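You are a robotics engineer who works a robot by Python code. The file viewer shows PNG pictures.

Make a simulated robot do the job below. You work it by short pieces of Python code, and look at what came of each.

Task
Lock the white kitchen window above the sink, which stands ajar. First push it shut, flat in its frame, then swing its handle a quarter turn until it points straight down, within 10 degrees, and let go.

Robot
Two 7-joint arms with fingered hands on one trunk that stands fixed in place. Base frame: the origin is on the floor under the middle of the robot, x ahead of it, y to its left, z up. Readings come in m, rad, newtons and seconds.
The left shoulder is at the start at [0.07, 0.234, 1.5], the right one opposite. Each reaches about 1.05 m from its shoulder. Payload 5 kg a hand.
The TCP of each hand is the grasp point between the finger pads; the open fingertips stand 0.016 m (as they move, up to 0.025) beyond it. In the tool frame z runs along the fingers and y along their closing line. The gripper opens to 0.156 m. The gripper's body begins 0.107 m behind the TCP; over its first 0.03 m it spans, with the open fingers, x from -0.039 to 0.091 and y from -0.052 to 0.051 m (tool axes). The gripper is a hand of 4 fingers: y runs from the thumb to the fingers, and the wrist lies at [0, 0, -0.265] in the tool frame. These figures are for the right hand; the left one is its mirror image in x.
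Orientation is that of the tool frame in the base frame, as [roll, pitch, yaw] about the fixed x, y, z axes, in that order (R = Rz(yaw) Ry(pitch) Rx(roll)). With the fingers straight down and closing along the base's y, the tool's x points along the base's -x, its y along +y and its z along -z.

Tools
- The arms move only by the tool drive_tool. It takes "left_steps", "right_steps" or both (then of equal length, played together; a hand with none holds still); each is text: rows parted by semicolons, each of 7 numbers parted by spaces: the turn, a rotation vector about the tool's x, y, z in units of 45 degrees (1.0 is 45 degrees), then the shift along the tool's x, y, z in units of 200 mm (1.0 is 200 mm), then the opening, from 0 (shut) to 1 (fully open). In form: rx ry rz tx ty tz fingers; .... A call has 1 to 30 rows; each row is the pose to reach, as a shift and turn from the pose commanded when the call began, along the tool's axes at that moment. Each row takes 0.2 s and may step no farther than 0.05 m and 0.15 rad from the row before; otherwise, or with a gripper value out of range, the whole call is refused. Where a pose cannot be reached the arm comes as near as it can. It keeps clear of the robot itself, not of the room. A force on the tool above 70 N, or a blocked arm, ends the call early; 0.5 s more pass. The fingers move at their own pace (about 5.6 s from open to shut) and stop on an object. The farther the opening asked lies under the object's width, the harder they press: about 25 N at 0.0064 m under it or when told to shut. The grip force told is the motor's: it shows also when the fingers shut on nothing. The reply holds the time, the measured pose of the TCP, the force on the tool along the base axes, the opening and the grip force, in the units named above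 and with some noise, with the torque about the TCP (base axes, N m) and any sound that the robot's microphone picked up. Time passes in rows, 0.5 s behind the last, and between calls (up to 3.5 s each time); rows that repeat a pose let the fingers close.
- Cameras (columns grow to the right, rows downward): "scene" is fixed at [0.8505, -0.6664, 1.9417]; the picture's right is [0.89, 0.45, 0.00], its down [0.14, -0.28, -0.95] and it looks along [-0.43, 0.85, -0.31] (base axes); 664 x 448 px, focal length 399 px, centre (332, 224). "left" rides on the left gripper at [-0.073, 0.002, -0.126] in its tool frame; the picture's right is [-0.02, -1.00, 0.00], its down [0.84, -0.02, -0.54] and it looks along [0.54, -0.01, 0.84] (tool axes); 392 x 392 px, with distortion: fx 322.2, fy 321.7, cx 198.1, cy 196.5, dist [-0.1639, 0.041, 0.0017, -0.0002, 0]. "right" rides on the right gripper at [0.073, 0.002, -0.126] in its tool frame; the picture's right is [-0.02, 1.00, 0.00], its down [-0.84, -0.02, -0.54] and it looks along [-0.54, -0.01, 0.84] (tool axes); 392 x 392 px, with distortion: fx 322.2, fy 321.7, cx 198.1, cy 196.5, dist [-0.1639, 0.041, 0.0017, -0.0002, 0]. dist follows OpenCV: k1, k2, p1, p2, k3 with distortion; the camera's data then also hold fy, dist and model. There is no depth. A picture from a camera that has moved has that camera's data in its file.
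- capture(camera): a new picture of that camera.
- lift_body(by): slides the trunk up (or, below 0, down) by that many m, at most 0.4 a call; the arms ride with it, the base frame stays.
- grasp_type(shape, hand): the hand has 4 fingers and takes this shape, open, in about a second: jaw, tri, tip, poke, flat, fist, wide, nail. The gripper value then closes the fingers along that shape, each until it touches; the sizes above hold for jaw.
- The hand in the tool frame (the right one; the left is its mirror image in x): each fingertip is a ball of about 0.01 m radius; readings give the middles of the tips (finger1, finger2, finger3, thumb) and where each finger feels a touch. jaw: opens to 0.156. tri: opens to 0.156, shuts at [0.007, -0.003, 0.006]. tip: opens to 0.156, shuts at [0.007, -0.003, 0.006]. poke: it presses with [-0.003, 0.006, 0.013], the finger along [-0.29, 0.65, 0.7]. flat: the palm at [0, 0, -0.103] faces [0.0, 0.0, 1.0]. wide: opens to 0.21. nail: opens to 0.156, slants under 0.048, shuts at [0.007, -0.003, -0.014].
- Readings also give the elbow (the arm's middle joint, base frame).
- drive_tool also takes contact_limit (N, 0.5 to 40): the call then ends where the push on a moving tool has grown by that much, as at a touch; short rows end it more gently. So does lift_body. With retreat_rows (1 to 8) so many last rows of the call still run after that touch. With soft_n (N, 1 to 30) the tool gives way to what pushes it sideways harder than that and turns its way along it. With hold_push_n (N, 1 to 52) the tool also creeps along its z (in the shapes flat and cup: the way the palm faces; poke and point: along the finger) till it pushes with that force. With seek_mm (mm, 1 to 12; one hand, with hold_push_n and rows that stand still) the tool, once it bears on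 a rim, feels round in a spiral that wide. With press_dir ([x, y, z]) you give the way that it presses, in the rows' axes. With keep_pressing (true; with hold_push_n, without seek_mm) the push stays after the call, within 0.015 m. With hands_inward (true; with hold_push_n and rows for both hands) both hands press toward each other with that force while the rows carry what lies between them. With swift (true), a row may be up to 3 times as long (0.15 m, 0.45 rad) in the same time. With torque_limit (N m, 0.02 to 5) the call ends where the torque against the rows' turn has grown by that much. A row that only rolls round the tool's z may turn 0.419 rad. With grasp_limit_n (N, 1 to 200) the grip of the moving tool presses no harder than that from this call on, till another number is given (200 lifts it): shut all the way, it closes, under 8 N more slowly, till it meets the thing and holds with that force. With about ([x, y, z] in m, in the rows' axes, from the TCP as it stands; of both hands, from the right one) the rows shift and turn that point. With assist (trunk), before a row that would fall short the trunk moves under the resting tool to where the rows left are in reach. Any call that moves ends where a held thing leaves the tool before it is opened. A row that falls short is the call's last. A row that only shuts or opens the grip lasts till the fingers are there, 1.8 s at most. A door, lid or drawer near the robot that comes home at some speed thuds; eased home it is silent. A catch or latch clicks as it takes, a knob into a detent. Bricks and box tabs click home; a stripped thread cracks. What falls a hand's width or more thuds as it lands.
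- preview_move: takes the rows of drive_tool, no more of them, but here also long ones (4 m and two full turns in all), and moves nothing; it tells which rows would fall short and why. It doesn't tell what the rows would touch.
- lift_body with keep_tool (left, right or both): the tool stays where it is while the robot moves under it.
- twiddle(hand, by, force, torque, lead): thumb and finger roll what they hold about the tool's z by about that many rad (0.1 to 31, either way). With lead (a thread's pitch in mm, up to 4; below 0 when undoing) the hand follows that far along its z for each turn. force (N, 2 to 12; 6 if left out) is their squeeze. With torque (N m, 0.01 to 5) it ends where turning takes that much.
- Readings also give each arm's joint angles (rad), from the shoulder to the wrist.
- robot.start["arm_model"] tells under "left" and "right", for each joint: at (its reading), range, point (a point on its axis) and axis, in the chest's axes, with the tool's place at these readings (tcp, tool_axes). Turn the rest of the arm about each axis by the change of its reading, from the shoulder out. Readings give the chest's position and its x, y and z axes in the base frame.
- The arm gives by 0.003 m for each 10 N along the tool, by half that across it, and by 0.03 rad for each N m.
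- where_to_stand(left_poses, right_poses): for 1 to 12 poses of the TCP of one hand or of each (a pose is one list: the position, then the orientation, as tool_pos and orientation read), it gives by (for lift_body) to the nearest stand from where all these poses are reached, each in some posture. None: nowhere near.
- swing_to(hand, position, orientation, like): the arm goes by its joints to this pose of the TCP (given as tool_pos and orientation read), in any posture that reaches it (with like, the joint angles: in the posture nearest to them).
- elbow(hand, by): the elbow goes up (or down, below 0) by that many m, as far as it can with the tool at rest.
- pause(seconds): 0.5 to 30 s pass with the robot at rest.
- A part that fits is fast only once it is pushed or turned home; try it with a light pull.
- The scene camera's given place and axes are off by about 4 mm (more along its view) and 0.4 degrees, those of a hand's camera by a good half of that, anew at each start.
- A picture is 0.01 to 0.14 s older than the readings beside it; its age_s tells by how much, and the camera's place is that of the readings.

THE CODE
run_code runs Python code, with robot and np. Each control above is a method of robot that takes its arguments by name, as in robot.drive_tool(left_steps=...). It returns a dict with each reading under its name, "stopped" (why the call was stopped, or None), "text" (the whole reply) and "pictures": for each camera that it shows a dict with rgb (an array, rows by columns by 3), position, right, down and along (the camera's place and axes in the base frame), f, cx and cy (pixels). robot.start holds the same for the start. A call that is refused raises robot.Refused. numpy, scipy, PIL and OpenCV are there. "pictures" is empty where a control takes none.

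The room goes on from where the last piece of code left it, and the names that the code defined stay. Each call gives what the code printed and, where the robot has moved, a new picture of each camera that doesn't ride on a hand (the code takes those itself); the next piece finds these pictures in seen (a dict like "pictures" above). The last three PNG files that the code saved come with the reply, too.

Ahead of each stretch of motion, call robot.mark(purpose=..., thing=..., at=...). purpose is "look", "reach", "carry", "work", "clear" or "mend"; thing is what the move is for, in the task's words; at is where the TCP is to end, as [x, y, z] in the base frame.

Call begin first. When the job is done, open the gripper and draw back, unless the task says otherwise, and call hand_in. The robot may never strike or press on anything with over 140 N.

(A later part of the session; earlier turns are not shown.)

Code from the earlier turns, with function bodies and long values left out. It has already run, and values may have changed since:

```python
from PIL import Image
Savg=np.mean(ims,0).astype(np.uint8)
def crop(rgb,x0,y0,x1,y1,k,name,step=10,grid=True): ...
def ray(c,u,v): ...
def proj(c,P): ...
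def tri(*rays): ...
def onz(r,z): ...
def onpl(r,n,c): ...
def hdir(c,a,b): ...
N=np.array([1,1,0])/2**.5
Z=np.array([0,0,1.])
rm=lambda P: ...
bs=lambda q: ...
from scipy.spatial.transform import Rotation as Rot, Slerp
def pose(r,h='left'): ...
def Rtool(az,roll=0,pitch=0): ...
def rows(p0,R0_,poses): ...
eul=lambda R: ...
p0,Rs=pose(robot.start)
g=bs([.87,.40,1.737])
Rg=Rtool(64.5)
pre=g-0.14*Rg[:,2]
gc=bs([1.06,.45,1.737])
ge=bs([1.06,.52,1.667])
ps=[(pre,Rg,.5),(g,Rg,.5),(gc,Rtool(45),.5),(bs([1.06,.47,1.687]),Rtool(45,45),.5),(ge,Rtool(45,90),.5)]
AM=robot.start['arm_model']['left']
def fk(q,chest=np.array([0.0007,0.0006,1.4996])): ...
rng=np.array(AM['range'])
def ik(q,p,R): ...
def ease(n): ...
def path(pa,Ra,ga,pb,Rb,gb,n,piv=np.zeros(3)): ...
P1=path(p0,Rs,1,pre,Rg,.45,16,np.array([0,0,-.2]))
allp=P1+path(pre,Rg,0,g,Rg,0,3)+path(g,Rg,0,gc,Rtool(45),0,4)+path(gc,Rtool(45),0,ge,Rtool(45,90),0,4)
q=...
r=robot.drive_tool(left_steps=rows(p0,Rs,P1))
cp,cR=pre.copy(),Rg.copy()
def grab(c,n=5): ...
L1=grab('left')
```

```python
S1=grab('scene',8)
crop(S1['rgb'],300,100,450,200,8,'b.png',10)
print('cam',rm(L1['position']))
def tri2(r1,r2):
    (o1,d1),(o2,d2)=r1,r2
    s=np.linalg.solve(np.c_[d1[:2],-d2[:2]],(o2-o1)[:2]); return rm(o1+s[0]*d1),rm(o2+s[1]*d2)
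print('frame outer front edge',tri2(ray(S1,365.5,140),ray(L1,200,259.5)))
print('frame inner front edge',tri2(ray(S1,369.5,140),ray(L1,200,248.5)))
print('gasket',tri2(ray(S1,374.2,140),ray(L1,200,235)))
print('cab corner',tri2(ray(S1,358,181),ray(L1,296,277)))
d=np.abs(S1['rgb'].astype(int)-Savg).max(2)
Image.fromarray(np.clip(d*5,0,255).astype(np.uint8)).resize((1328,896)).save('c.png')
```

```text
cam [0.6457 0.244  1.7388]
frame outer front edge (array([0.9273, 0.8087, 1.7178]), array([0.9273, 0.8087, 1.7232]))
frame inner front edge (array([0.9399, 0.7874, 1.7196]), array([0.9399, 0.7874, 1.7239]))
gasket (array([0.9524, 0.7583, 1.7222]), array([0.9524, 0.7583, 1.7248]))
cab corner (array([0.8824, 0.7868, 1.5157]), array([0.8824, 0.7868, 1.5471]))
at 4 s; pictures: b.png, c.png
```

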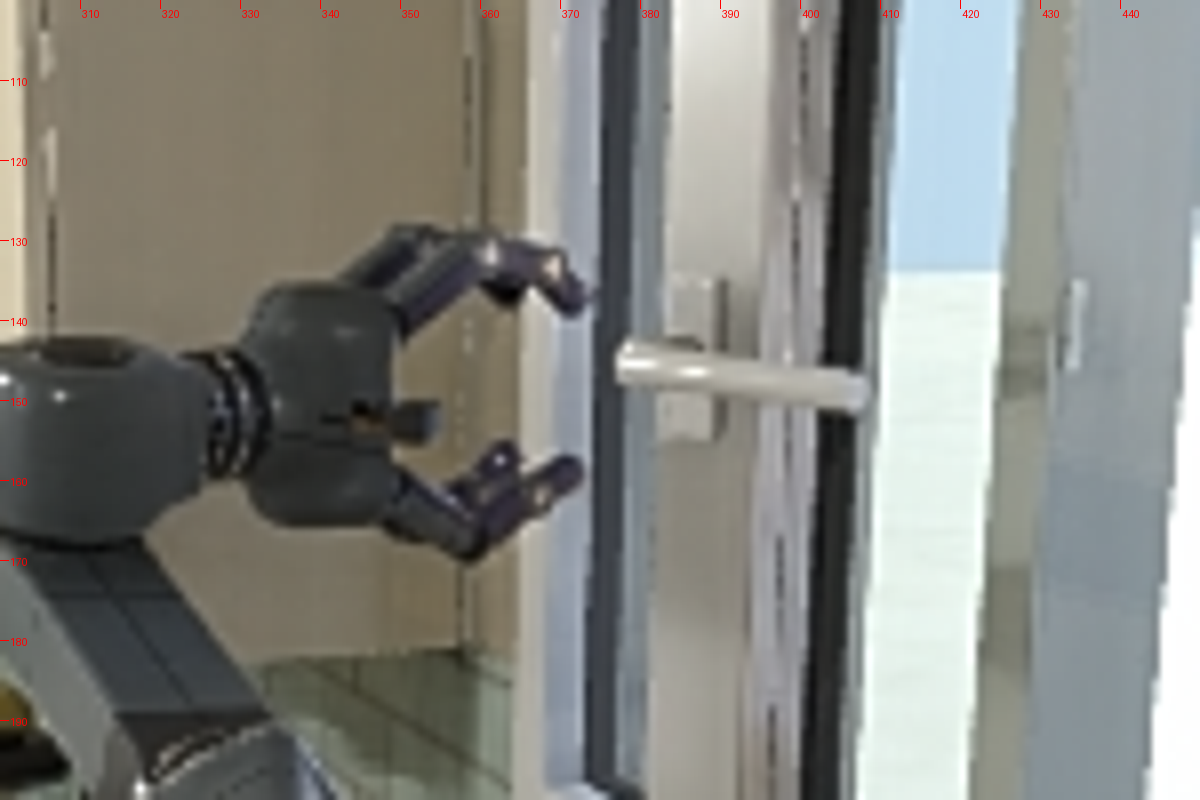

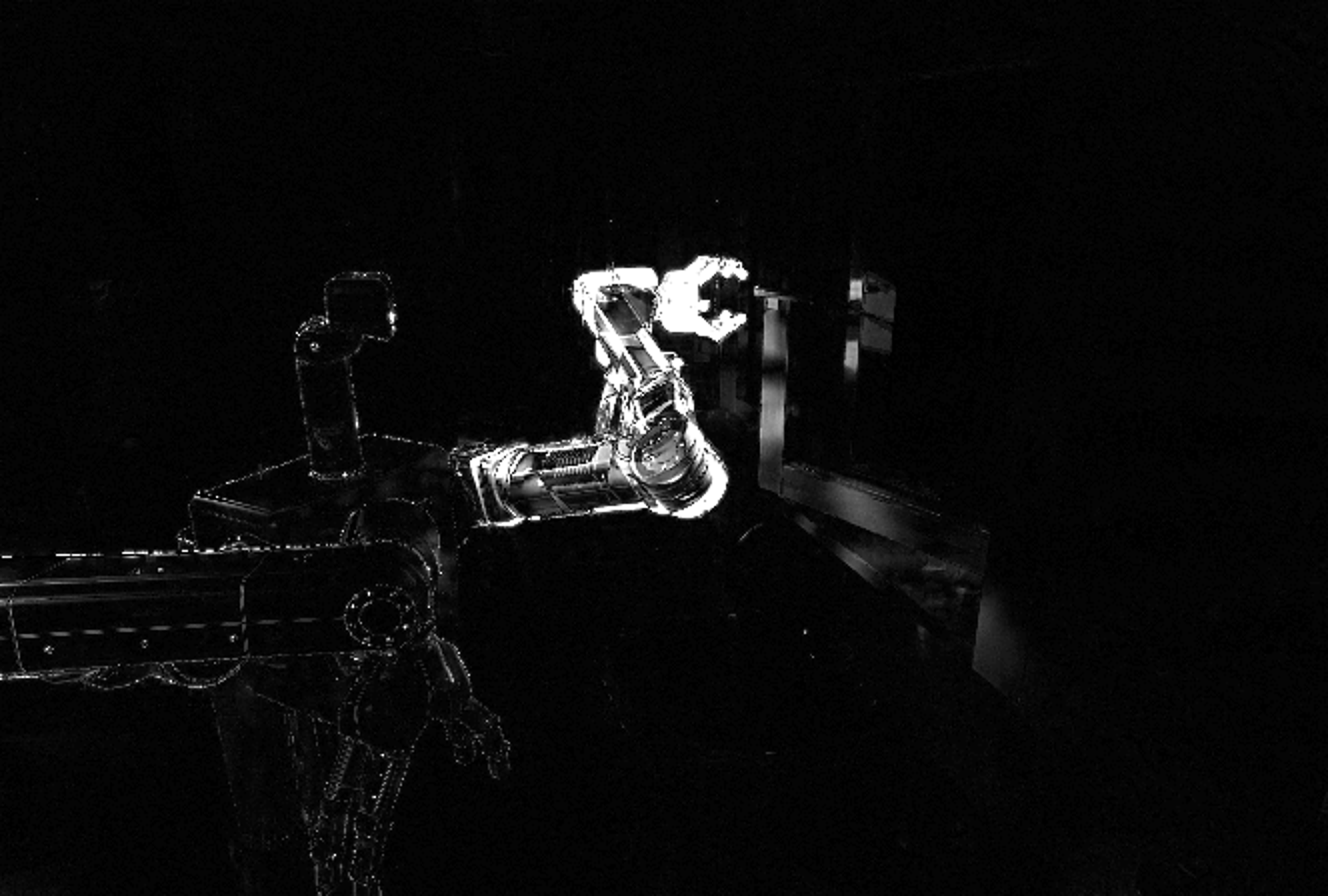

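```python
crop(L1['rgb'],270,190,392,310,9,'a.png',10)
crop(S1['rgb'],345,170,455,260,10,'b.png',10)
crop(S1['rgb'],355,0,535,70,8,'c.png',10)
for nm,a,b in[('cab corner',(357.8,181),(296,277)),('gasket corner',(373.3,197.5),(348,235.5))]:
    P,e=tri(ray(S1,*a),ray(L1,*b)); print(nm,rm(P),e)
# check scene calibration with fingertips
p,R=pose(r)
print(proj(S1,p+np.array(r['left_fingertips'])@R.T))
print(proj(L1,p+np.array(r['left_fingertips'])@R.T))
```

```text
cab corner [0.9836 1.0291 1.4609] [0.004213406200795774, 0.004213406200795764]
gasket corner [0.9694 0.7829 1.4231] [0.0004612228401461247, 0.00046122284014617774]
[[371.7566 138.9764]
 [363.9746 138.169 ]
 [363.3965 157.7759]
 [371.0348 159.5573]]
[[106.9615 129.4497]
 [118.4844 211.3393]
 [267.9409 215.4593]
 [285.3626 133.9571]]
at 4 s; pictures: a.png, b.png, c.png
```

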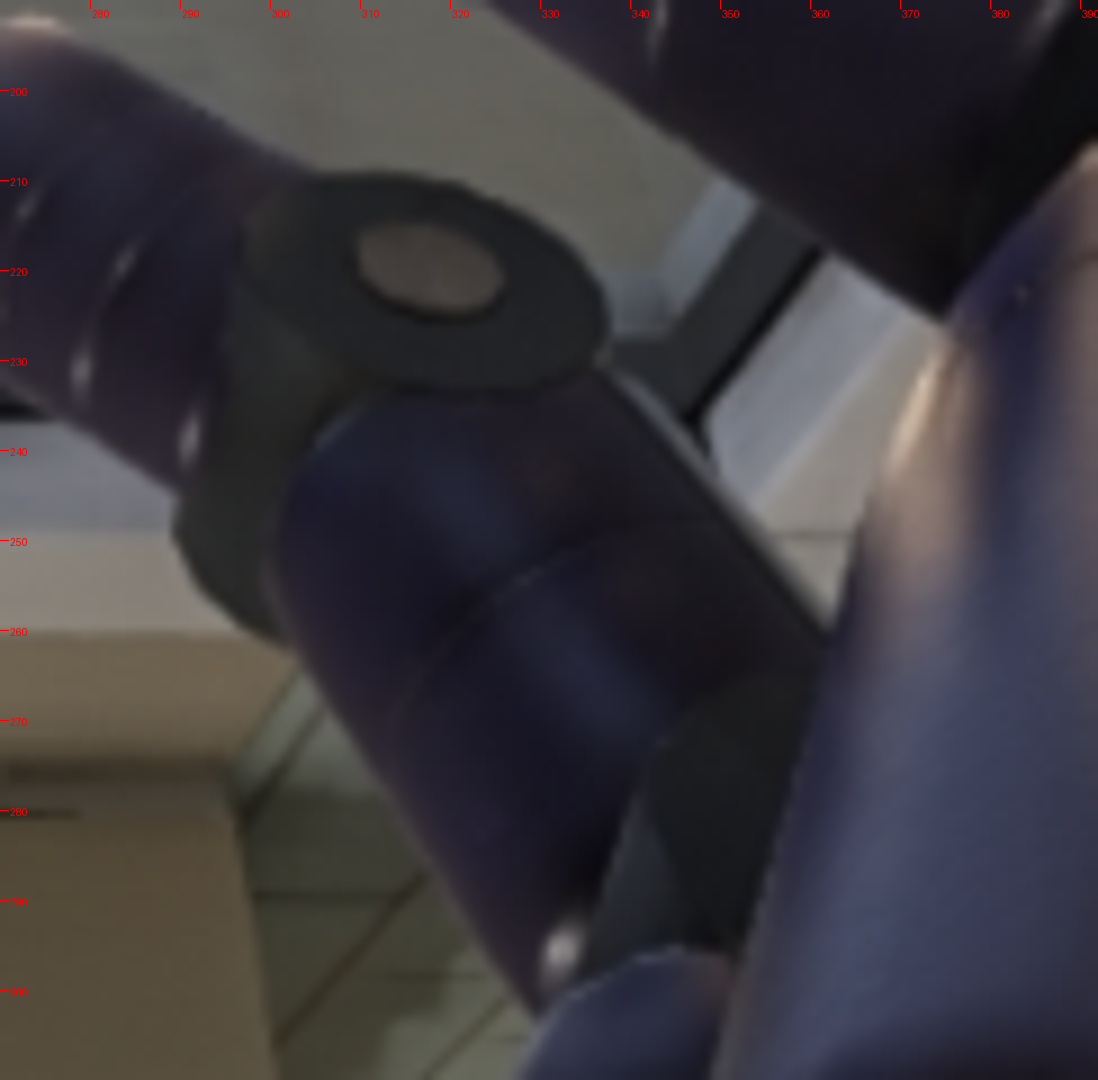

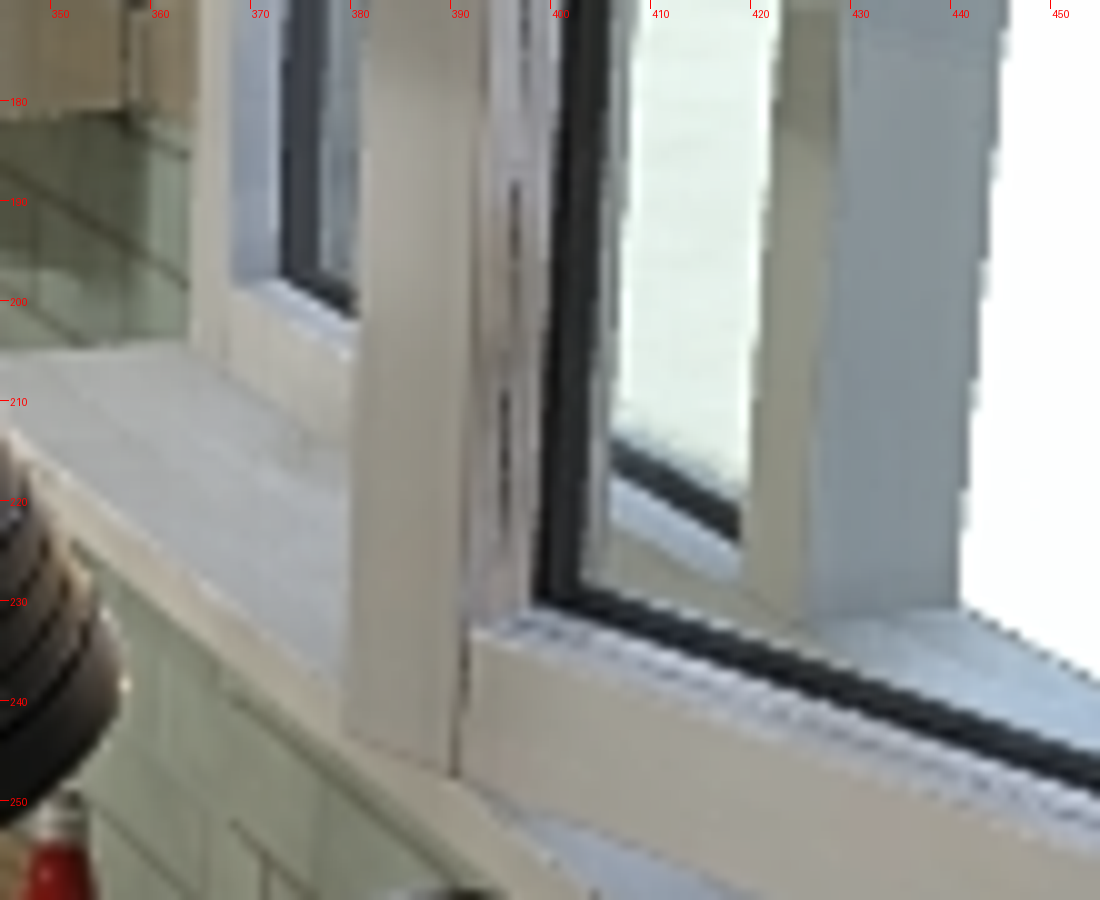

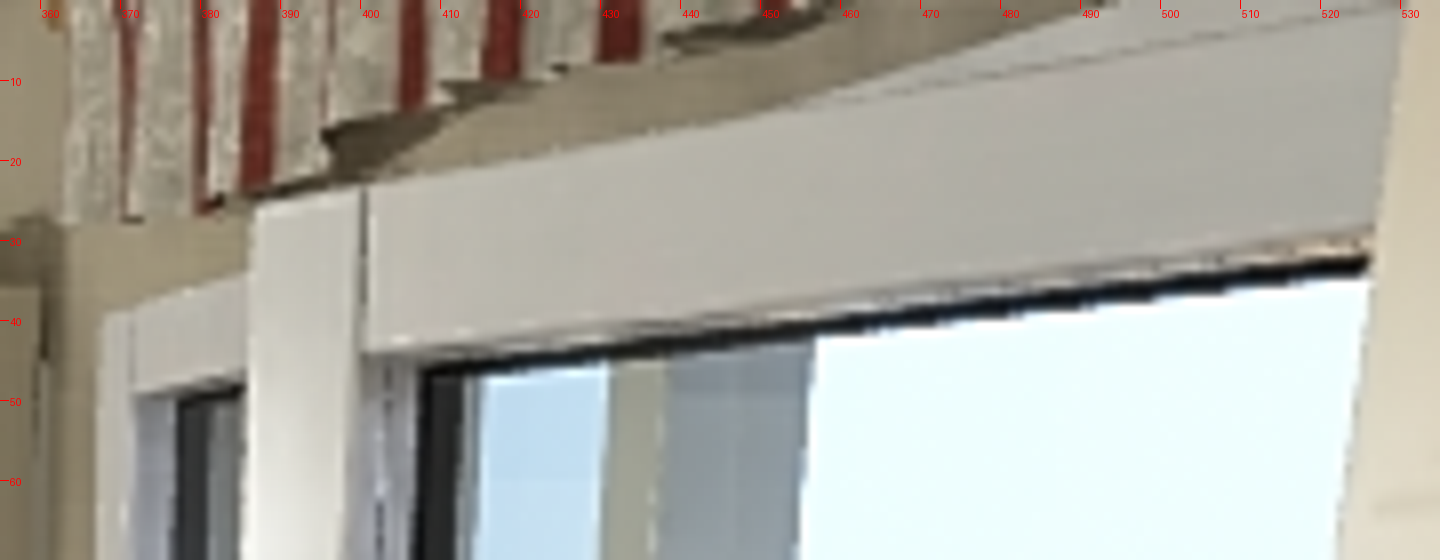

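```python
for nm,a,b in[('gasket corner',(372.6,197.6),(348,236.5)),('inner front corner',(368,198.5),(352,248.5))]:
    P,e=tri(ray(S1,*a),ray(L1,*b)); print(nm,rm(P),e)
for nf in(.945,.955,.965):
    print(nf,[rm(onpl(ray(S1,*px),N,nf)) for px in[(363.7,204.3),(367.8,39),(368,198.5),(371.5,49.5),(425.3,232),(494,0)]], 'keeper',rm(onpl(ray(S1,434.3,140.6),N,nf+.01)))
for ns in(.72,.735,.75,.765):
    print(ns,[rm(onpl(ray(S1,*px),N,ns)) for px in[(379,243),(386.7,25.3),(387,145)]])
g=bs([.72,.085,1.777]); 
for az,back in[(64.5,.09),(64.5,.07),(55,.08)]:
    Rg=Rtool(az); pre2=g-back*Rg[:,2]
    mid=bs([.63,.22,1.76])
    allp=path(cp,cR,.45,mid,Rg,.45,3)+path(mid,Rg,.45,pre2,Rg,.45,3)+path(pre2,Rg,.45,g,Rg,.45,2)+path(g,Rg,0,bs([.89,.14,1.777]),Rtool(45),0,3)+path(bs([.89,.14,1.777]),Rtool(45),0,bs([.89,.21,1.707]),Rtool(45,90),0,3)
    q=r['left_joint angles']
    for p,R,_ in allp:
        q,e=ik(q,p,R); pts=fk(q)[2]; print(rm(p).round(2),q.round(2),round(e,4),'elbow',rm(pts[3]).round(2),'wrist',rm(pts[5]).round(2))
    print(robot.preview_move(left_steps=rows(cp,cR,allp))['text'])
```

```text
gasket corner [0.9668 0.784  1.4229] [0.0013419998938117622, 0.0013419998938116308]
inner front corner [0.9434 0.7909 1.4179] [0.0008595957543467621, 0.0008595957543467793]
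0.945 [array([0.945 , 0.8525, 1.37  ]), array([0.945 , 0.8543, 2.1875]), array([0.945 , 0.7968, 1.4161]), array([0.945 , 0.8065, 2.137 ]), array([0.945 , 0.2233, 1.4207]), array([ 0.945 , -0.033 ,  2.1868])] keeper [0.955  0.2262 1.7755]
0.955 [array([0.955 , 0.8761, 1.363 ]), array([0.955 , 0.878 , 2.1905]), array([0.955 , 0.8197, 1.4096]), array([0.955 , 0.8295, 2.1394]), array([0.955 , 0.2392, 1.4143]), array([ 0.955 , -0.0202,  2.1898])] keeper [0.965  0.242  1.7735]
0.965 [array([0.965 , 0.8997, 1.356 ]), array([0.965 , 0.9016, 2.1935]), array([0.965 , 0.8426, 1.4032]), array([0.965 , 0.8526, 2.1418]), array([0.965 , 0.2551, 1.4079]), array([ 0.965 , -0.0075,  2.1928])] keeper [0.975  0.2577 1.7715]
0.72 [array([0.72  , 0.1685, 1.421 ]), array([0.72  , 0.1747, 2.142 ]), array([0.72  , 0.1369, 1.7789])]
0.735 [array([0.735 , 0.2001, 1.4078]), array([0.735 , 0.2065, 2.1471]), array([0.735 , 0.1676, 1.7747])]
0.75 [array([0.75  , 0.2317, 1.3945]), array([0.75  , 0.2382, 2.1522]), array([0.75  , 0.1984, 1.7706])]
0.765 [array([0.765 , 0.2632, 1.3813]), array([0.765 , 0.2699, 2.1573]), array([0.765 , 0.2291, 1.7664])]
[0.71 0.31 1.74] [ 1.76 -0.28  1.04  2.48  2.49  1.19  1.78] 0.0 elbow [ 0.4  -0.17  1.58] wrist [0.46 0.23 1.74]
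[0.66 0.26 1.75] [ 1.51 -0.3   0.8   2.51  2.37  1.32  2.  ] 0.0998 elbow [ 0.4  -0.18  1.5 ] wrist [0.44 0.15 1.77]
[0.63 0.22 1.76] [ 1.28 -0.11  0.59  2.51  2.35  1.56  2.23] 0.1673 elbow [ 0.44 -0.14  1.42] wrist [0.43 0.1  1.78]
[0.63 0.17 1.77] [1.09 0.18 0.46 2.51 2.42 1.78 2.53] 0.1282 elbow [ 0.5  -0.05  1.37] wrist [0.43 0.07 1.78]
[0.63 0.1  1.77] [1.03 0.36 0.26 2.51 2.4  1.92 2.78] 0.0564 elbow [ 0.52 -0.    1.36] wrist [0.4  0.01 1.78]
[0.64 0.05 1.78] [1.05 0.36 0.11 2.51 2.31 1.94 2.87] 0.0 elbow [ 0.52 -0.01  1.37] wrist [ 0.39 -0.03  1.78]
[0.68 0.07 1.78] [1.01 0.35 0.22 2.45 2.4  1.83 2.9 ] 0.0001 elbow [ 0.51 -0.    1.35] wrist [ 0.43 -0.02  1.78]
[0.72 0.08 1.78] [0.99 0.36 0.31 2.38 2.47 1.73 2.92] 0.0001 elbow [0.51 0.   1.35] wrist [ 0.47 -0.    1.78]
[0.77 0.1  1.78] [0.99 0.34 0.47 2.29 2.66 1.62 2.87] 0.0 elbow [0.51 0.   1.35] wrist [0.51 0.04 1.78]
[0.84 0.12 1.78] [1.07 0.3  0.65 2.13 2.86 1.48 2.72] 0.0001 elbow [ 0.52 -0.01  1.36] wrist [0.58 0.1  1.78]
[0.89 0.14 1.78] [1.29 0.12 0.84 2.   2.86 1.35 2.4 ] 0.0001 elbow [ 0.5  -0.08  1.43] wrist [0.63 0.14 1.78]
[0.89 0.16 1.76] [1.34 0.05 0.94 2.03 2.86 1.32 1.8 ] 0.0001 elbow [ 0.49 -0.1   1.44] wrist [0.63 0.16 1.76]
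[0.89 0.19 1.73] [ 1.45 -0.04  1.09  2.07  2.86  1.28  0.96] 0.0001 elbow [ 0.47 -0.12  1.47] wrist [0.63 0.19 1.73]
[0.89 0.21 1.71] [ 1.56 -0.09  1.21  2.09  2.86  1.25  0.33] 0.0001 elbow [ 0.46 -0.14  1.51] wrist [0.63 0.21 1.71]
left hand would fall short: row 2, 3, 4, 5, 6 (row 2: joint 4, 5 at its end (1 is at the shoulder); short by 0.01 m and 0.0 rad; another posture of the arm reaches the last pose; with assist the robot looks for a place from which the rows are in reach)
left fingertips at the last pose, as now bent (base frame): [[0.514, 0.753, 1.686], [0.514, 0.753, 1.73], [0.455, 0.812, 1.73], [0.454, 0.813, 1.686]]
[0.71 0.31 1.74] [ 1.76 -0.28  1.04  2.48  2.49  1.19  1.78] 0.0 elbow [ 0.4  -0.17  1.58] wrist [0.46 0.23 1.74]
[0.66 0.26 1.75] [ 1.51 -0.3   0.8   2.51  2.37  1.32  2.  ] 0.0998 elbow [ 0.4  -0.18  1.5 ] wrist [0.44 0.15 1.77]
[0.63 0.22 1.76] [ 1.28 -0.11  0.59  2.51  2.35  1.56  2.23] 0.1673 elbow [ 0.44 -0.14  1.42] wrist [0.43 0.1  1.78]
[0.64 0.17 1.77] [1.1  0.16 0.47 2.51 2.42 1.75 2.52] 0.1189 elbow [ 0.49 -0.06  1.37] wrist [0.43 0.07 1.78]
[0.65 0.11 1.77] [1.03 0.27 0.3  2.51 2.37 1.83 2.74] 0.0423 elbow [ 0.5  -0.03  1.35] wrist [0.41 0.01 1.78]
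[0.65 0.06 1.78] [1.03 0.26 0.17 2.49 2.29 1.83 2.83] 0.0 elbow [ 0.5  -0.03  1.35] wrist [ 0.4  -0.03  1.78]
[0.69 0.07 1.78] [1.02 0.26 0.25 2.44 2.35 1.75 2.85] 0.0 elbow [ 0.5  -0.03  1.35] wrist [ 0.44 -0.02  1.78]
[0.72 0.08 1.78] [1.01 0.27 0.32 2.39 2.41 1.68 2.86] 0.0 elbow [ 0.5  -0.02  1.35] wrist [ 0.47 -0.    1.78]
[0.77 0.1  1.78] [1.02 0.26 0.48 2.3  2.61 1.58 2.81] 0.0 elbow [ 0.5  -0.02  1.35] wrist [0.51 0.04 1.78]
[0.84 0.12 1.78] [1.08 0.28 0.65 2.14 2.85 1.47 2.71] 0.0 elbow [ 0.51 -0.02  1.37] wrist [0.58 0.1  1.78]
[0.89 0.14 1.78] [1.29 0.12 0.84 2.   2.86 1.35 2.4 ] 0.0001 elbow [ 0.5  -0.08  1.43] wrist [0.63 0.14 1.78]
[0.89 0.16 1.76] [1.34 0.05 0.94 2.03 2.86 1.32 1.8 ] 0.0001 elbow [ 0.49 -0.1   1.44] wrist [0.63 0.16 1.76]
[0.89 0.19 1.73] [ 1.45 -0.04  1.09  2.07  2.86  1.28  0.96] 0.0001 elbow [ 0.47 -0.12  1.47] wrist [0.63 0.19 1.73]
[0.89 0.21 1.71] [ 1.56 -0.09  1.21  2.09  2.86  1.25  0.33] 0.0001 elbow [ 0.46 -0.14  1.51] wrist [0.63 0.21 1.71]
left hand would fall short: row 2, 3, 4, 5 (row 2: joint 4, 5 at its end (1 is at the shoulder); short by 0.01 m and 0.0 rad; another posture of the arm reaches the last pose; with assist the robot looks for a place from which the rows are in reach)
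left fingertips at the last pose, as now bent (base frame): [[0.514, 0.753, 1.686], [0.514, 0.753, 1.73], [0.455, 0.812, 1.73], [0.454, 0.813, 1.686]]
[0.71 0.31 1.74] [ 1.79 -0.25  1.05  2.48  2.5   1.26  1.74] 0.0001 elbow [ 0.41 -0.16  1.59] wrist [0.45 0.24 1.74]
[0.66 0.26 1.75] [ 1.63 -0.28  0.86  2.51  2.42  1.43  1.87] 0.0873 elbow [ 0.4  -0.18  1.54] wrist [0.43 0.19 1.77]
[0.63 0.22 1.76] [ 1.38 -0.02  0.69  2.51  2.52  1.76  2.14] 0.1409 elbow [ 0.47 -0.12  1.46] wrist [0.42 0.16 1.78]
[0.63 0.18 1.77] [1.12 0.36 0.61 2.51 2.77 1.96 2.56] 0.0943 elbow [0.53 0.   1.38] wrist [0.41 0.13 1.78]
[0.64 0.12 1.77] [1.03 0.52 0.45 2.51 2.81 2.01 2.84] 0.0347 elbow [0.54 0.05 1.37] wrist [0.39 0.07 1.78]
[0.64 0.07 1.78] [1.05 0.47 0.3  2.51 2.69 2.01 2.89] 0.0136 elbow [0.54 0.03 1.37] wrist [0.39 0.02 1.78]
[0.68 0.08 1.78] [1.01 0.46 0.37 2.47 2.73 1.9  2.91] 0.0 elbow [0.53 0.04 1.36] wrist [0.42 0.03 1.78]
[0.72 0.08 1.78] [0.98 0.45 0.43 2.39 2.77 1.8  2.92] 0.0 elbow [0.53 0.04 1.35] wrist [0.46 0.04 1.78]
[0.77 0.1  1.78] [0.99 0.41 0.54 2.29 2.86 1.67 2.86] 0.0001 elbow [0.52 0.03 1.35] wrist [0.51 0.07 1.78]
[0.84 0.12 1.78] [1.14 0.21 0.7  2.14 2.86 1.47 2.6 ] 0.0001 elbow [ 0.51 -0.04  1.38] wrist [0.58 0.11 1.78]
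[0.89 0.14 1.78] [1.29 0.12 0.84 2.   2.86 1.35 2.4 ] 0.0001 elbow [ 0.5  -0.08  1.43] wrist [0.63 0.14 1.78]
[0.89 0.16 1.76] [1.34 0.05 0.94 2.03 2.86 1.32 1.8 ] 0.0001 elbow [ 0.49 -0.1   1.44] wrist [0.63 0.16 1.76]
[0.89 0.19 1.73] [ 1.45 -0.04  1.09  2.07  2.86  1.28  0.96] 0.0001 elbow [ 0.47 -0.12  1.47] wrist [0.63 0.19 1.73]
[0.89 0.21 1.71] [ 1.56 -0.09  1.21  2.09  2.86  1.25  0.33] 0.0001 elbow [ 0.46 -0.14  1.51] wrist [0.63 0.21 1.71]
left hand would fall short: row 2, 3, 4, 5, 6 (row 2: joint 4, 5 at its end (1 is at the shoulder); short by 0.007 m and 0.0 rad; another posture of the arm reaches the last pose; with assist the robot looks for a place from which the rows are in reach)
left fingertips at the last pose, as now bent (base frame): [[0.514, 0.753, 1.686], [0.514, 0.753, 1.73], [0.455, 0.812, 1.73], [0.454, 0.813, 1.686]]
at 4 s; pictures: scene
```

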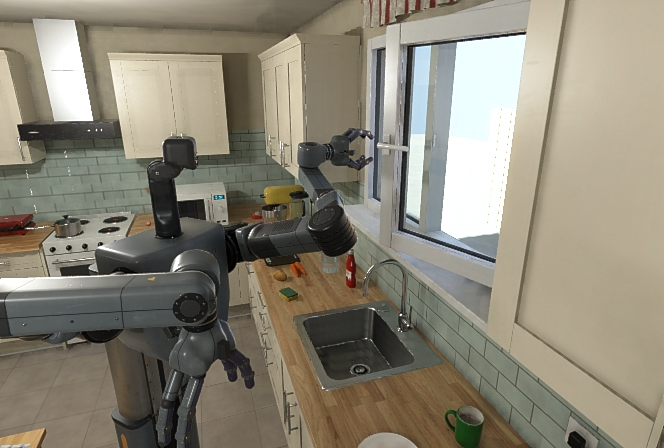

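```python
from scipy.optimize import minimize
def best(q0,p,R):
    def con(x):
        P,Rr,_,_=fk(x[:7]); return np.r_[p-P,Rot.from_matrix(R@Rr.T).as_rotvec()]
    res=minimize(lambda x:-x[7]+0.002*np.sum((x[:7]-q0)**2),np.r_[q0,0],constraints=[dict(type='eq',fun=con),dict(type='ineq',fun=lambda x:np.r_[x[:7]-rng[:,0]-x[7],rng[:,1]-x[:7]-x[7]])],method='SLSQP')
    return res.x[:7],res.x[7]
Rg=Rtool(64.5)
for d in(0,.04,.08,.12):
    print('drop',d)
    up=d*Z
    keys=[(cp,cR),(bs([.66,.30,1.76]),Rg),(bs([.62,.2,1.777]),Rg),(g-.09*Rg[:,2],Rg),(g,Rg),(bs([.80,.12,1.777]),Rtool(55)),(bs([.88,.14,1.777]),Rtool(45)),(bs([.88,.16,1.727]),Rtool(45,45)),(bs([.88,.21,1.707]),Rtool(45,90)),(bs([.76,.21,1.707]),Rtool(45,90))]
    q=np.array(r['left_joint angles'])
    for p,R in keys:
        q,m=best(q,p+up,R); print('  ',rm(p).round(2),q.round(2),round(m,2),rm(fk(q)[2][3]-up).round(2))
    print(robot.preview_move(left_steps=rows(cp,cR,[(p+up,R,.45) for p,R in keys]))['text'].split('\n')[0])
```

```text
drop 0
   [0.74 0.35 1.74] [1.51 0.08 1.04 2.36 2.71 1.39 2.  ] 0.16 [ 0.5  -0.09  1.49]
   [0.66 0.3  1.76] [1.13 0.45 0.85 2.49 2.84 1.8  2.45] 0.02 [0.54 0.04 1.39]
   [0.62 0.2  1.78] [1.02 0.68 0.58 2.56 2.83 2.05 2.8 ] -0.05 [0.55 0.11 1.38]
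   [0.64 0.05 1.78] [1.05 0.44 0.11 2.5  2.37 1.99 2.92] 0.01 [0.53 0.02 1.37]
   [0.72 0.08 1.78] [1.   0.28 0.32 2.38 2.42 1.69 2.87] 0.13 [ 0.5  -0.02  1.35]
   [0.8  0.12 1.78] [1.16 0.04 0.64 2.26 2.61 1.41 2.56] 0.26 [ 0.47 -0.1   1.39]
   [0.88 0.14 1.78] [ 1.6  -0.2   1.05  2.06  2.66  1.2   2.05] 0.2 [ 0.43 -0.16  1.53]
   [0.88 0.16 1.73] [ 1.67 -0.27  1.22  2.13  2.73  1.14  1.07] 0.13 [ 0.41 -0.17  1.54]
   [0.88 0.21 1.71] [ 1.93 -0.27  1.44  2.14  2.73  1.11 -0.  ] 0.14 [ 0.4  -0.16  1.63]
   [0.76 0.21 1.71] [ 1.53 -0.21  1.11  2.44  2.79  1.5   0.32] 0.08 [ 0.43 -0.16  1.5 ]
left hand would fall short: row 3, 4 (row 3: joint 4, 5 at its end (1 is at the shoulder); short by 0.075 m and 0.0 rad; another posture of the arm reaches the last pose; with assist the robot looks for a place from which the rows are in reach)
drop 0.04
   [0.74 0.35 1.74] [1.54 0.15 0.94 2.29 2.64 1.43 2.06] 0.22 [ 0.51 -0.07  1.47]
   [0.66 0.3  1.76] [1.26 0.49 0.74 2.41 2.76 1.83 2.43] 0.1 [0.55 0.04 1.39]
   [0.62 0.2  1.78] [1.25 0.5  0.43 2.49 2.58 1.98 2.59] 0.02 [0.55 0.03 1.39]
   [0.64 0.05 1.78] [1.19 0.29 0.08 2.42 2.25 1.91 2.79] 0.09 [ 0.52 -0.04  1.36]
   [0.72 0.08 1.78] [1.15 0.22 0.29 2.3  2.34 1.66 2.79] 0.21 [ 0.5  -0.05  1.35]
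   [0.8  0.12 1.78] [1.29 0.03 0.61 2.18 2.53 1.42 2.53] 0.33 [ 0.48 -0.11  1.39]
   [0.88 0.14 1.78] [ 1.64 -0.14  0.97  1.99  2.6   1.23  2.12] 0.26 [ 0.45 -0.15  1.5 ]
   [0.88 0.16 1.73] [ 1.66 -0.21  1.12  2.07  2.67  1.19  1.18] 0.19 [ 0.43 -0.16  1.51]
   [0.88 0.21 1.71] [ 1.86 -0.21  1.29  2.08  2.67  1.17  0.16] 0.19 [ 0.42 -0.15  1.57]
   [0.76 0.21 1.71] [ 1.54 -0.12  1.    2.37  2.72  1.54  0.41] 0.14 [ 0.45 -0.14  1.47]
every row is in reach
drop 0.08
   [0.74 0.35 1.74] [1.61 0.19 0.86 2.21 2.56 1.44 2.09] 0.3 [ 0.52 -0.06  1.46]
   [0.66 0.3  1.76] [1.41 0.48 0.62 2.33 2.66 1.82 2.4 ] 0.19 [0.56 0.03 1.4 ]
   [0.62 0.2  1.78] [1.42 0.34 0.35 2.4  2.4  1.9  2.47] 0.11 [ 0.54 -0.02  1.4 ]
   [0.64 0.05 1.78] [1.31 0.15 0.08 2.33 2.14 1.82 2.7 ] 0.19 [ 0.5  -0.09  1.36]
   [0.72 0.08 1.78] [1.29 0.1  0.29 2.22 2.24 1.59 2.71] 0.29 [ 0.49 -0.09  1.35]
   [0.8  0.12 1.78] [1.42 0.01 0.59 2.1  2.45 1.41 2.5 ] 0.41 [ 0.48 -0.12  1.39]
   [0.88 0.14 1.78] [ 1.69 -0.08  0.91  1.91  2.54  1.26  2.18] 0.32 [ 0.46 -0.13  1.48]
   [0.88 0.16 1.73] [ 1.68 -0.15  1.03  2.    2.61  1.22  1.26] 0.25 [ 0.44 -0.15  1.48]
   [0.88 0.21 1.71] [ 1.83 -0.15  1.18  2.02  2.61  1.2   0.27] 0.25 [ 0.44 -0.14  1.52]
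   [0.76 0.21 1.71] [ 1.59 -0.07  0.92  2.3   2.65  1.57  0.46] 0.21 [ 0.46 -0.13  1.45]
every row is in reach
drop 0.12
   [0.74 0.35 1.74] [1.71 0.19 0.79 2.13 2.48 1.44 2.11] 0.38 [ 0.52 -0.06  1.45]
   [0.66 0.3  1.76] [1.6  0.34 0.54 2.24 2.48 1.74 2.29] 0.27 [ 0.54 -0.02  1.42]
   [0.62 0.2  1.78] [1.57 0.21 0.31 2.31 2.25 1.8  2.38] 0.21 [ 0.52 -0.07  1.41]
   [0.64 0.05 1.78] [1.43 0.02 0.1  2.23 2.03 1.72 2.64] 0.29 [ 0.47 -0.13  1.36]
   [0.72 0.08 1.78] [ 1.44 -0.03  0.31  2.13  2.12  1.49  2.63] 0.37 [ 0.46 -0.13  1.36]
   [0.8  0.12 1.78] [1.51 0.05 0.54 2.   2.41 1.43 2.52] 0.45 [ 0.49 -0.11  1.39]
   [0.88 0.14 1.78] [ 1.75 -0.03  0.85  1.81  2.5   1.27  2.24] 0.37 [ 0.47 -0.12  1.46]
   [0.88 0.16 1.73] [ 1.72 -0.09  0.96  1.92  2.55  1.25  1.32] 0.31 [ 0.46 -0.13  1.45]
   [0.88 0.21 1.71] [ 1.84 -0.1   1.1   1.95  2.56  1.23  0.36] 0.31 [ 0.45 -0.12  1.49]
   [0.76 0.21 1.71] [ 1.67 -0.05  0.85  2.22  2.57  1.57  0.48] 0.29 [ 0.47 -0.13  1.44]
every row is in reach
at 4 s; pictures: scene
```

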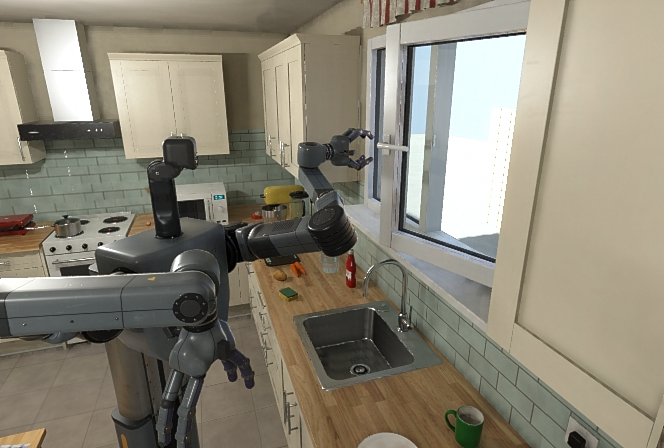

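```python
pre2=g-.11*Rg[:,2]
robot.mark(purpose='reach',thing='window handle',at=[float(v) for v in pre2])
r=robot.lift_body(by=-0.12,keep_tool='left')
def show(r): print('\n'.join(l for l in r['text'].split('\n') if not l.startswith(('right','chest axes'))), '\nstopped:',r['stopped'], 'room',rm(pose(r)[0]))
show(r)
from scipy.interpolate import CubicSpline
def bez(pts,s):
    pts=[np.array(p,float) for p in pts]
    while len(pts)>1: pts=[a+(b-a)*s for a,b in zip(pts,pts[1:])]
    return pts[0]
cp,cR=pose(r)
P2=[(bez([cp,bs([.57,.33,1.76]),bs([.59,.2,1.777]),pre2],s),Rg,.45) for s in ease(14)]
print(np.array([rm(p) for p,_,_ in P2]))
print(robot.preview_move(left_steps=rows(cp,cR,P2))['text'])
```

```text
time: 6.2
left_tool_pos: [0.2727, 0.7736, 1.7391]
left_orientation: [1.573, 0.001, 2.695]
left_force: [0.2, 0.4, 0.3]
left_torque: [0.01, 0.01, -0.03]
left_opening: 0.0699
left_grip_force: 0.1
left_shape: jaw
left_fingertips: [[-0.0219, 0.0438, 0.0072], [0.0224, 0.0448, 0.0074], [0.0214, -0.0446, 0.0066], [-0.0222, -0.0445, 0.0059]]
left_joint angles: [1.963, -0.082, 0.923, 2.142, 2.3, 1.196, 1.881]
left_elbow: [0.3868, 0.2301, 1.5323]
trunk travel left (down, up): [-0.766, 0.174]
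chest position: [0.0015, -0.0001, 1.3794] 
stopped: None room [0.7398 0.3542 1.7391]
[[0.719  0.3505 1.7418]
 [0.6948 0.344  1.7452]
 [0.6701 0.3337 1.7491]
 [0.6473 0.3192 1.7534]
 [0.6282 0.3001 1.7578]
 [0.6139 0.2766 1.762 ]
 [0.6045 0.2491 1.7659]
 [0.5998 0.2185 1.7693]
 [0.599  0.1862 1.7721]
 [0.6009 0.1534 1.7742]
 [0.6046 0.1217 1.7757]
 [0.6089 0.0927 1.7765]
 [0.613  0.0677 1.7769]
 [0.6163 0.0483 1.777 ]]
every row is in reach
left fingertips at the last pose, as now bent (base frame): [[0.425, 0.467, 1.819], [0.385, 0.486, 1.819], [0.385, 0.485, 1.73], [0.424, 0.466, 1.73]]
at 6 s; pictures: scene
```

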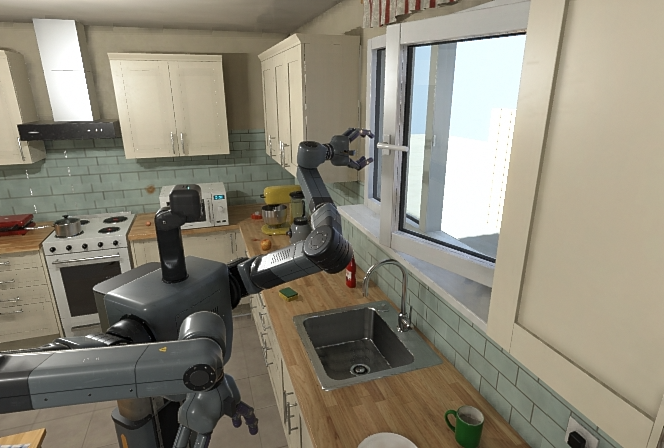

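```python
r=robot.drive_tool(left_steps=rows(cp,cR,P2)); show(r)
cp,cR=pre2.copy(),Rg.copy()
L2=grab('left'); crop(L2['rgb'],0,0,392,392,3,'a.png',20)
```

```text
time: 10.2
left_tool_pos: [0.4012, 0.4702, 1.7732]
left_orientation: [1.568, 0.004, 2.697]
left_force: [-0.3, 0.7, -0.6]
left_torque: [-0.02, 0.02, 0.03]
left_opening: 0.0699
left_grip_force: 0.1
left_shape: jaw
left_fingertips: [[-0.0219, 0.0438, 0.0072], [0.0224, 0.0448, 0.0074], [0.0214, -0.0446, 0.0066], [-0.0222, -0.0445, 0.0059]]
left_joint angles: [1.429, -0.162, 0.108, 2.26, 1.894, 1.618, 2.585]
left_elbow: [0.4204, 0.1785, 1.3649]
left joints allow a turn about the tool's z of: [5.76, -0.349]
trunk travel left (down, up): [-0.766, 0.174]
chest position: [0.0013, -0.0001, 1.379] 
stopped: None room [0.6162 0.0488 1.7732]
at 10 s; pictures: scene, a.png
```

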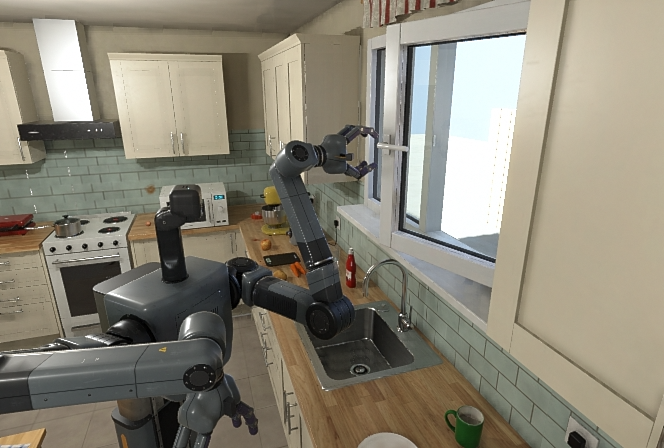

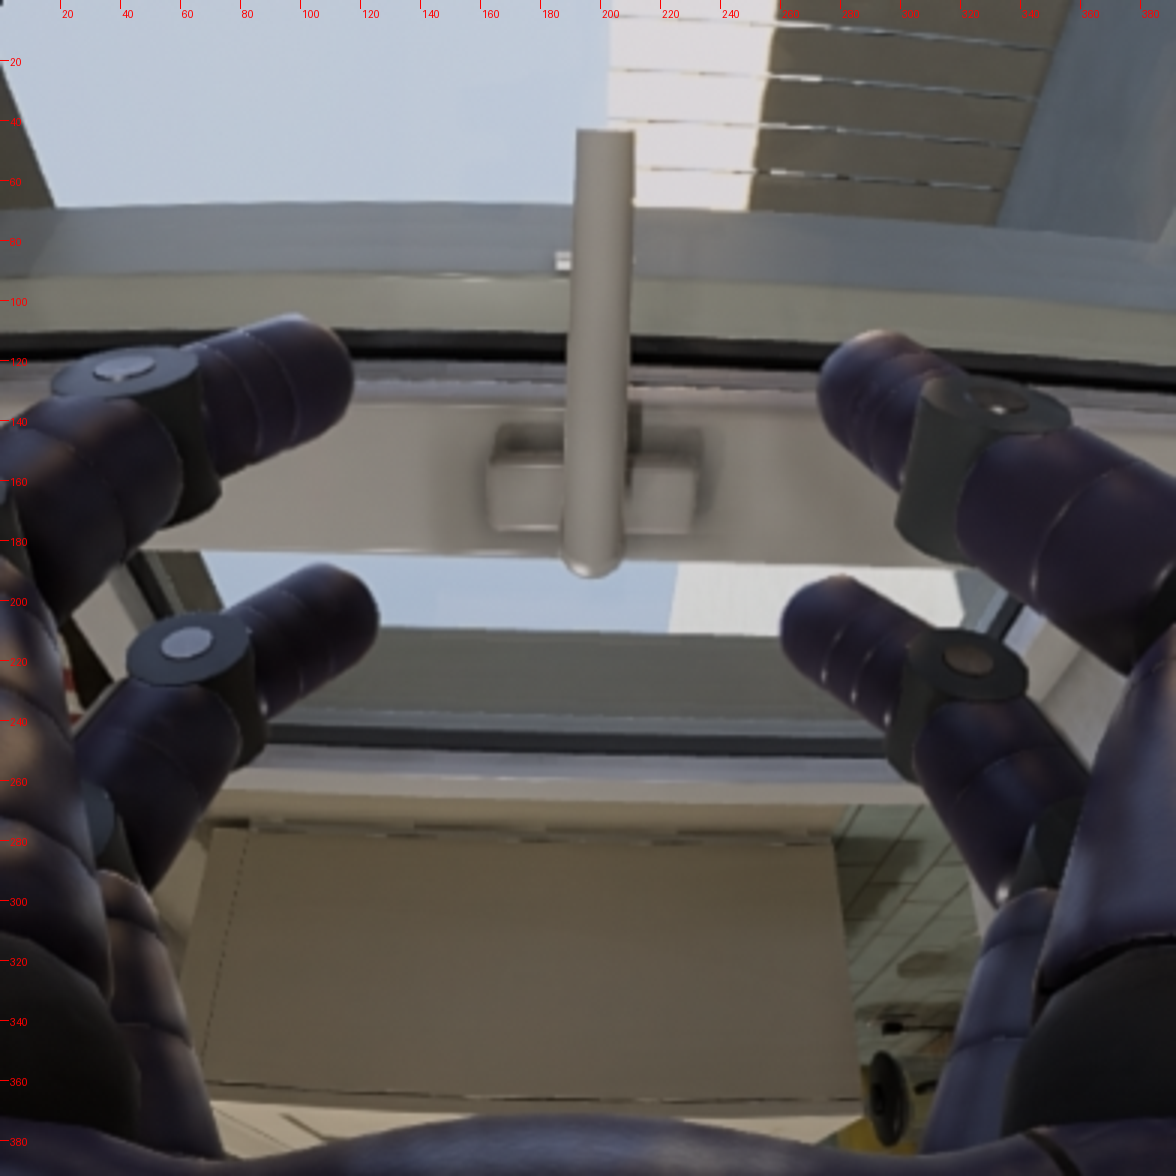

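```python
S2=grab('scene',8)
e=np.clip((L2['rgb'].astype(float)-60)*2,0,255).astype(np.uint8)
crop(e,145,30,255,205,7,'a.png',10)
crop(S2['rgb'],340,118,420,180,15,'b.png',5)
print('cam',rm(L2['position']))
for nm,a,b in[('tip centre',(407,148.8),(201.8,43.5)),('hub front',(379.5,145),(197.6,183)),('plate tr',(389.3,135),(163,154)),('plate br',(388.8,154.8),(232,155)),('plate bl',(383.7,154.3),(230,177.5)),('keeper top',(435,135),(185,87))]:
    P,er=tri(ray(S2,*a),ray(L2,*b)); print(nm,rm(P),er,tri2(ray(S2,*a),ray(L2,*b)))
for nm,a,b in[('stile outer',(382.7,145),(197,185)),('stile inner',(395.2,145),(198,135)),('gasket front',(402.6,145),(199,120.5)),('mullion right front',(432,145),(199,93)),('mullion right back',(447.8,145),(200,68))]:
    print(nm,tri2(ray(S2,*a),ray(L2,*b)))
p,R=pose(r)
print(proj(S2,p+np.array(r['left_fingertips'])@R.T))
print(proj(L2,p+np.array(r['left_fingertips'])@R.T))
```

```text
cam [ 0.5225 -0.0609  1.7763]
tip centre [0.7473 0.0497 1.7746] [0.0015562263354197375, 0.0015562263354193437] (array([0.7467, 0.049 , 1.7763]), array([0.7467, 0.049 , 1.7731]))
hub front [0.7026 0.1558 1.7752] [0.002275297293566981, 0.0022752972935671145] (array([0.699 , 0.1501, 1.7781]), array([0.699 , 0.1501, 1.7732]))
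plate tr [0.7368 0.1553 1.8075] [0.0017279829812424442, 0.0017279829812418242] (array([0.7337, 0.1509, 1.8095]), array([0.7337, 0.1509, 1.8055]))
plate br [0.7358 0.1522 1.7426] [0.0011646027492932876, 0.0011646027492935415] (array([0.7355, 0.1517, 1.7438]), array([0.7355, 0.1517, 1.7415]))
plate bl [0.7277 0.1749 1.742 ] [0.0006342938314528387, 0.0006342938314531456] (array([0.7274, 0.1744, 1.7427]), array([0.7274, 0.1744, 1.7415]))
keeper top [0.9555 0.2247 1.7948] [0.0010937686964548887, 0.001093768696455297] (array([0.9544, 0.2236, 1.796 ]), array([0.9544, 0.2236, 1.7937]))
stile outer (array([0.7294, 0.1896, 1.7724]), array([0.7294, 0.1896, 1.7732]))
stile inner (array([0.7541, 0.1447, 1.7766]), array([0.7541, 0.1447, 1.7735]))
gasket front (array([0.7864, 0.1532, 1.7744]), array([0.7864, 0.1532, 1.7726]))
mullion right front (array([0.9496, 0.2308, 1.7592]), array([0.9496, 0.2308, 1.7718]))
mullion right back (array([1.0128, 0.2236, 1.7576]), array([1.0128, 0.2236, 1.7709]))
[[375.6933 137.3161]
 [365.6635 135.8282]
 [365.0717 165.0945]
 [374.5956 166.9778]]
[[101.985  126.7112]
 [111.4621 209.1836]
 [287.2034 211.6273]
 [303.6954 131.6381]]
at 10 s; pictures: a.png, b.png
```

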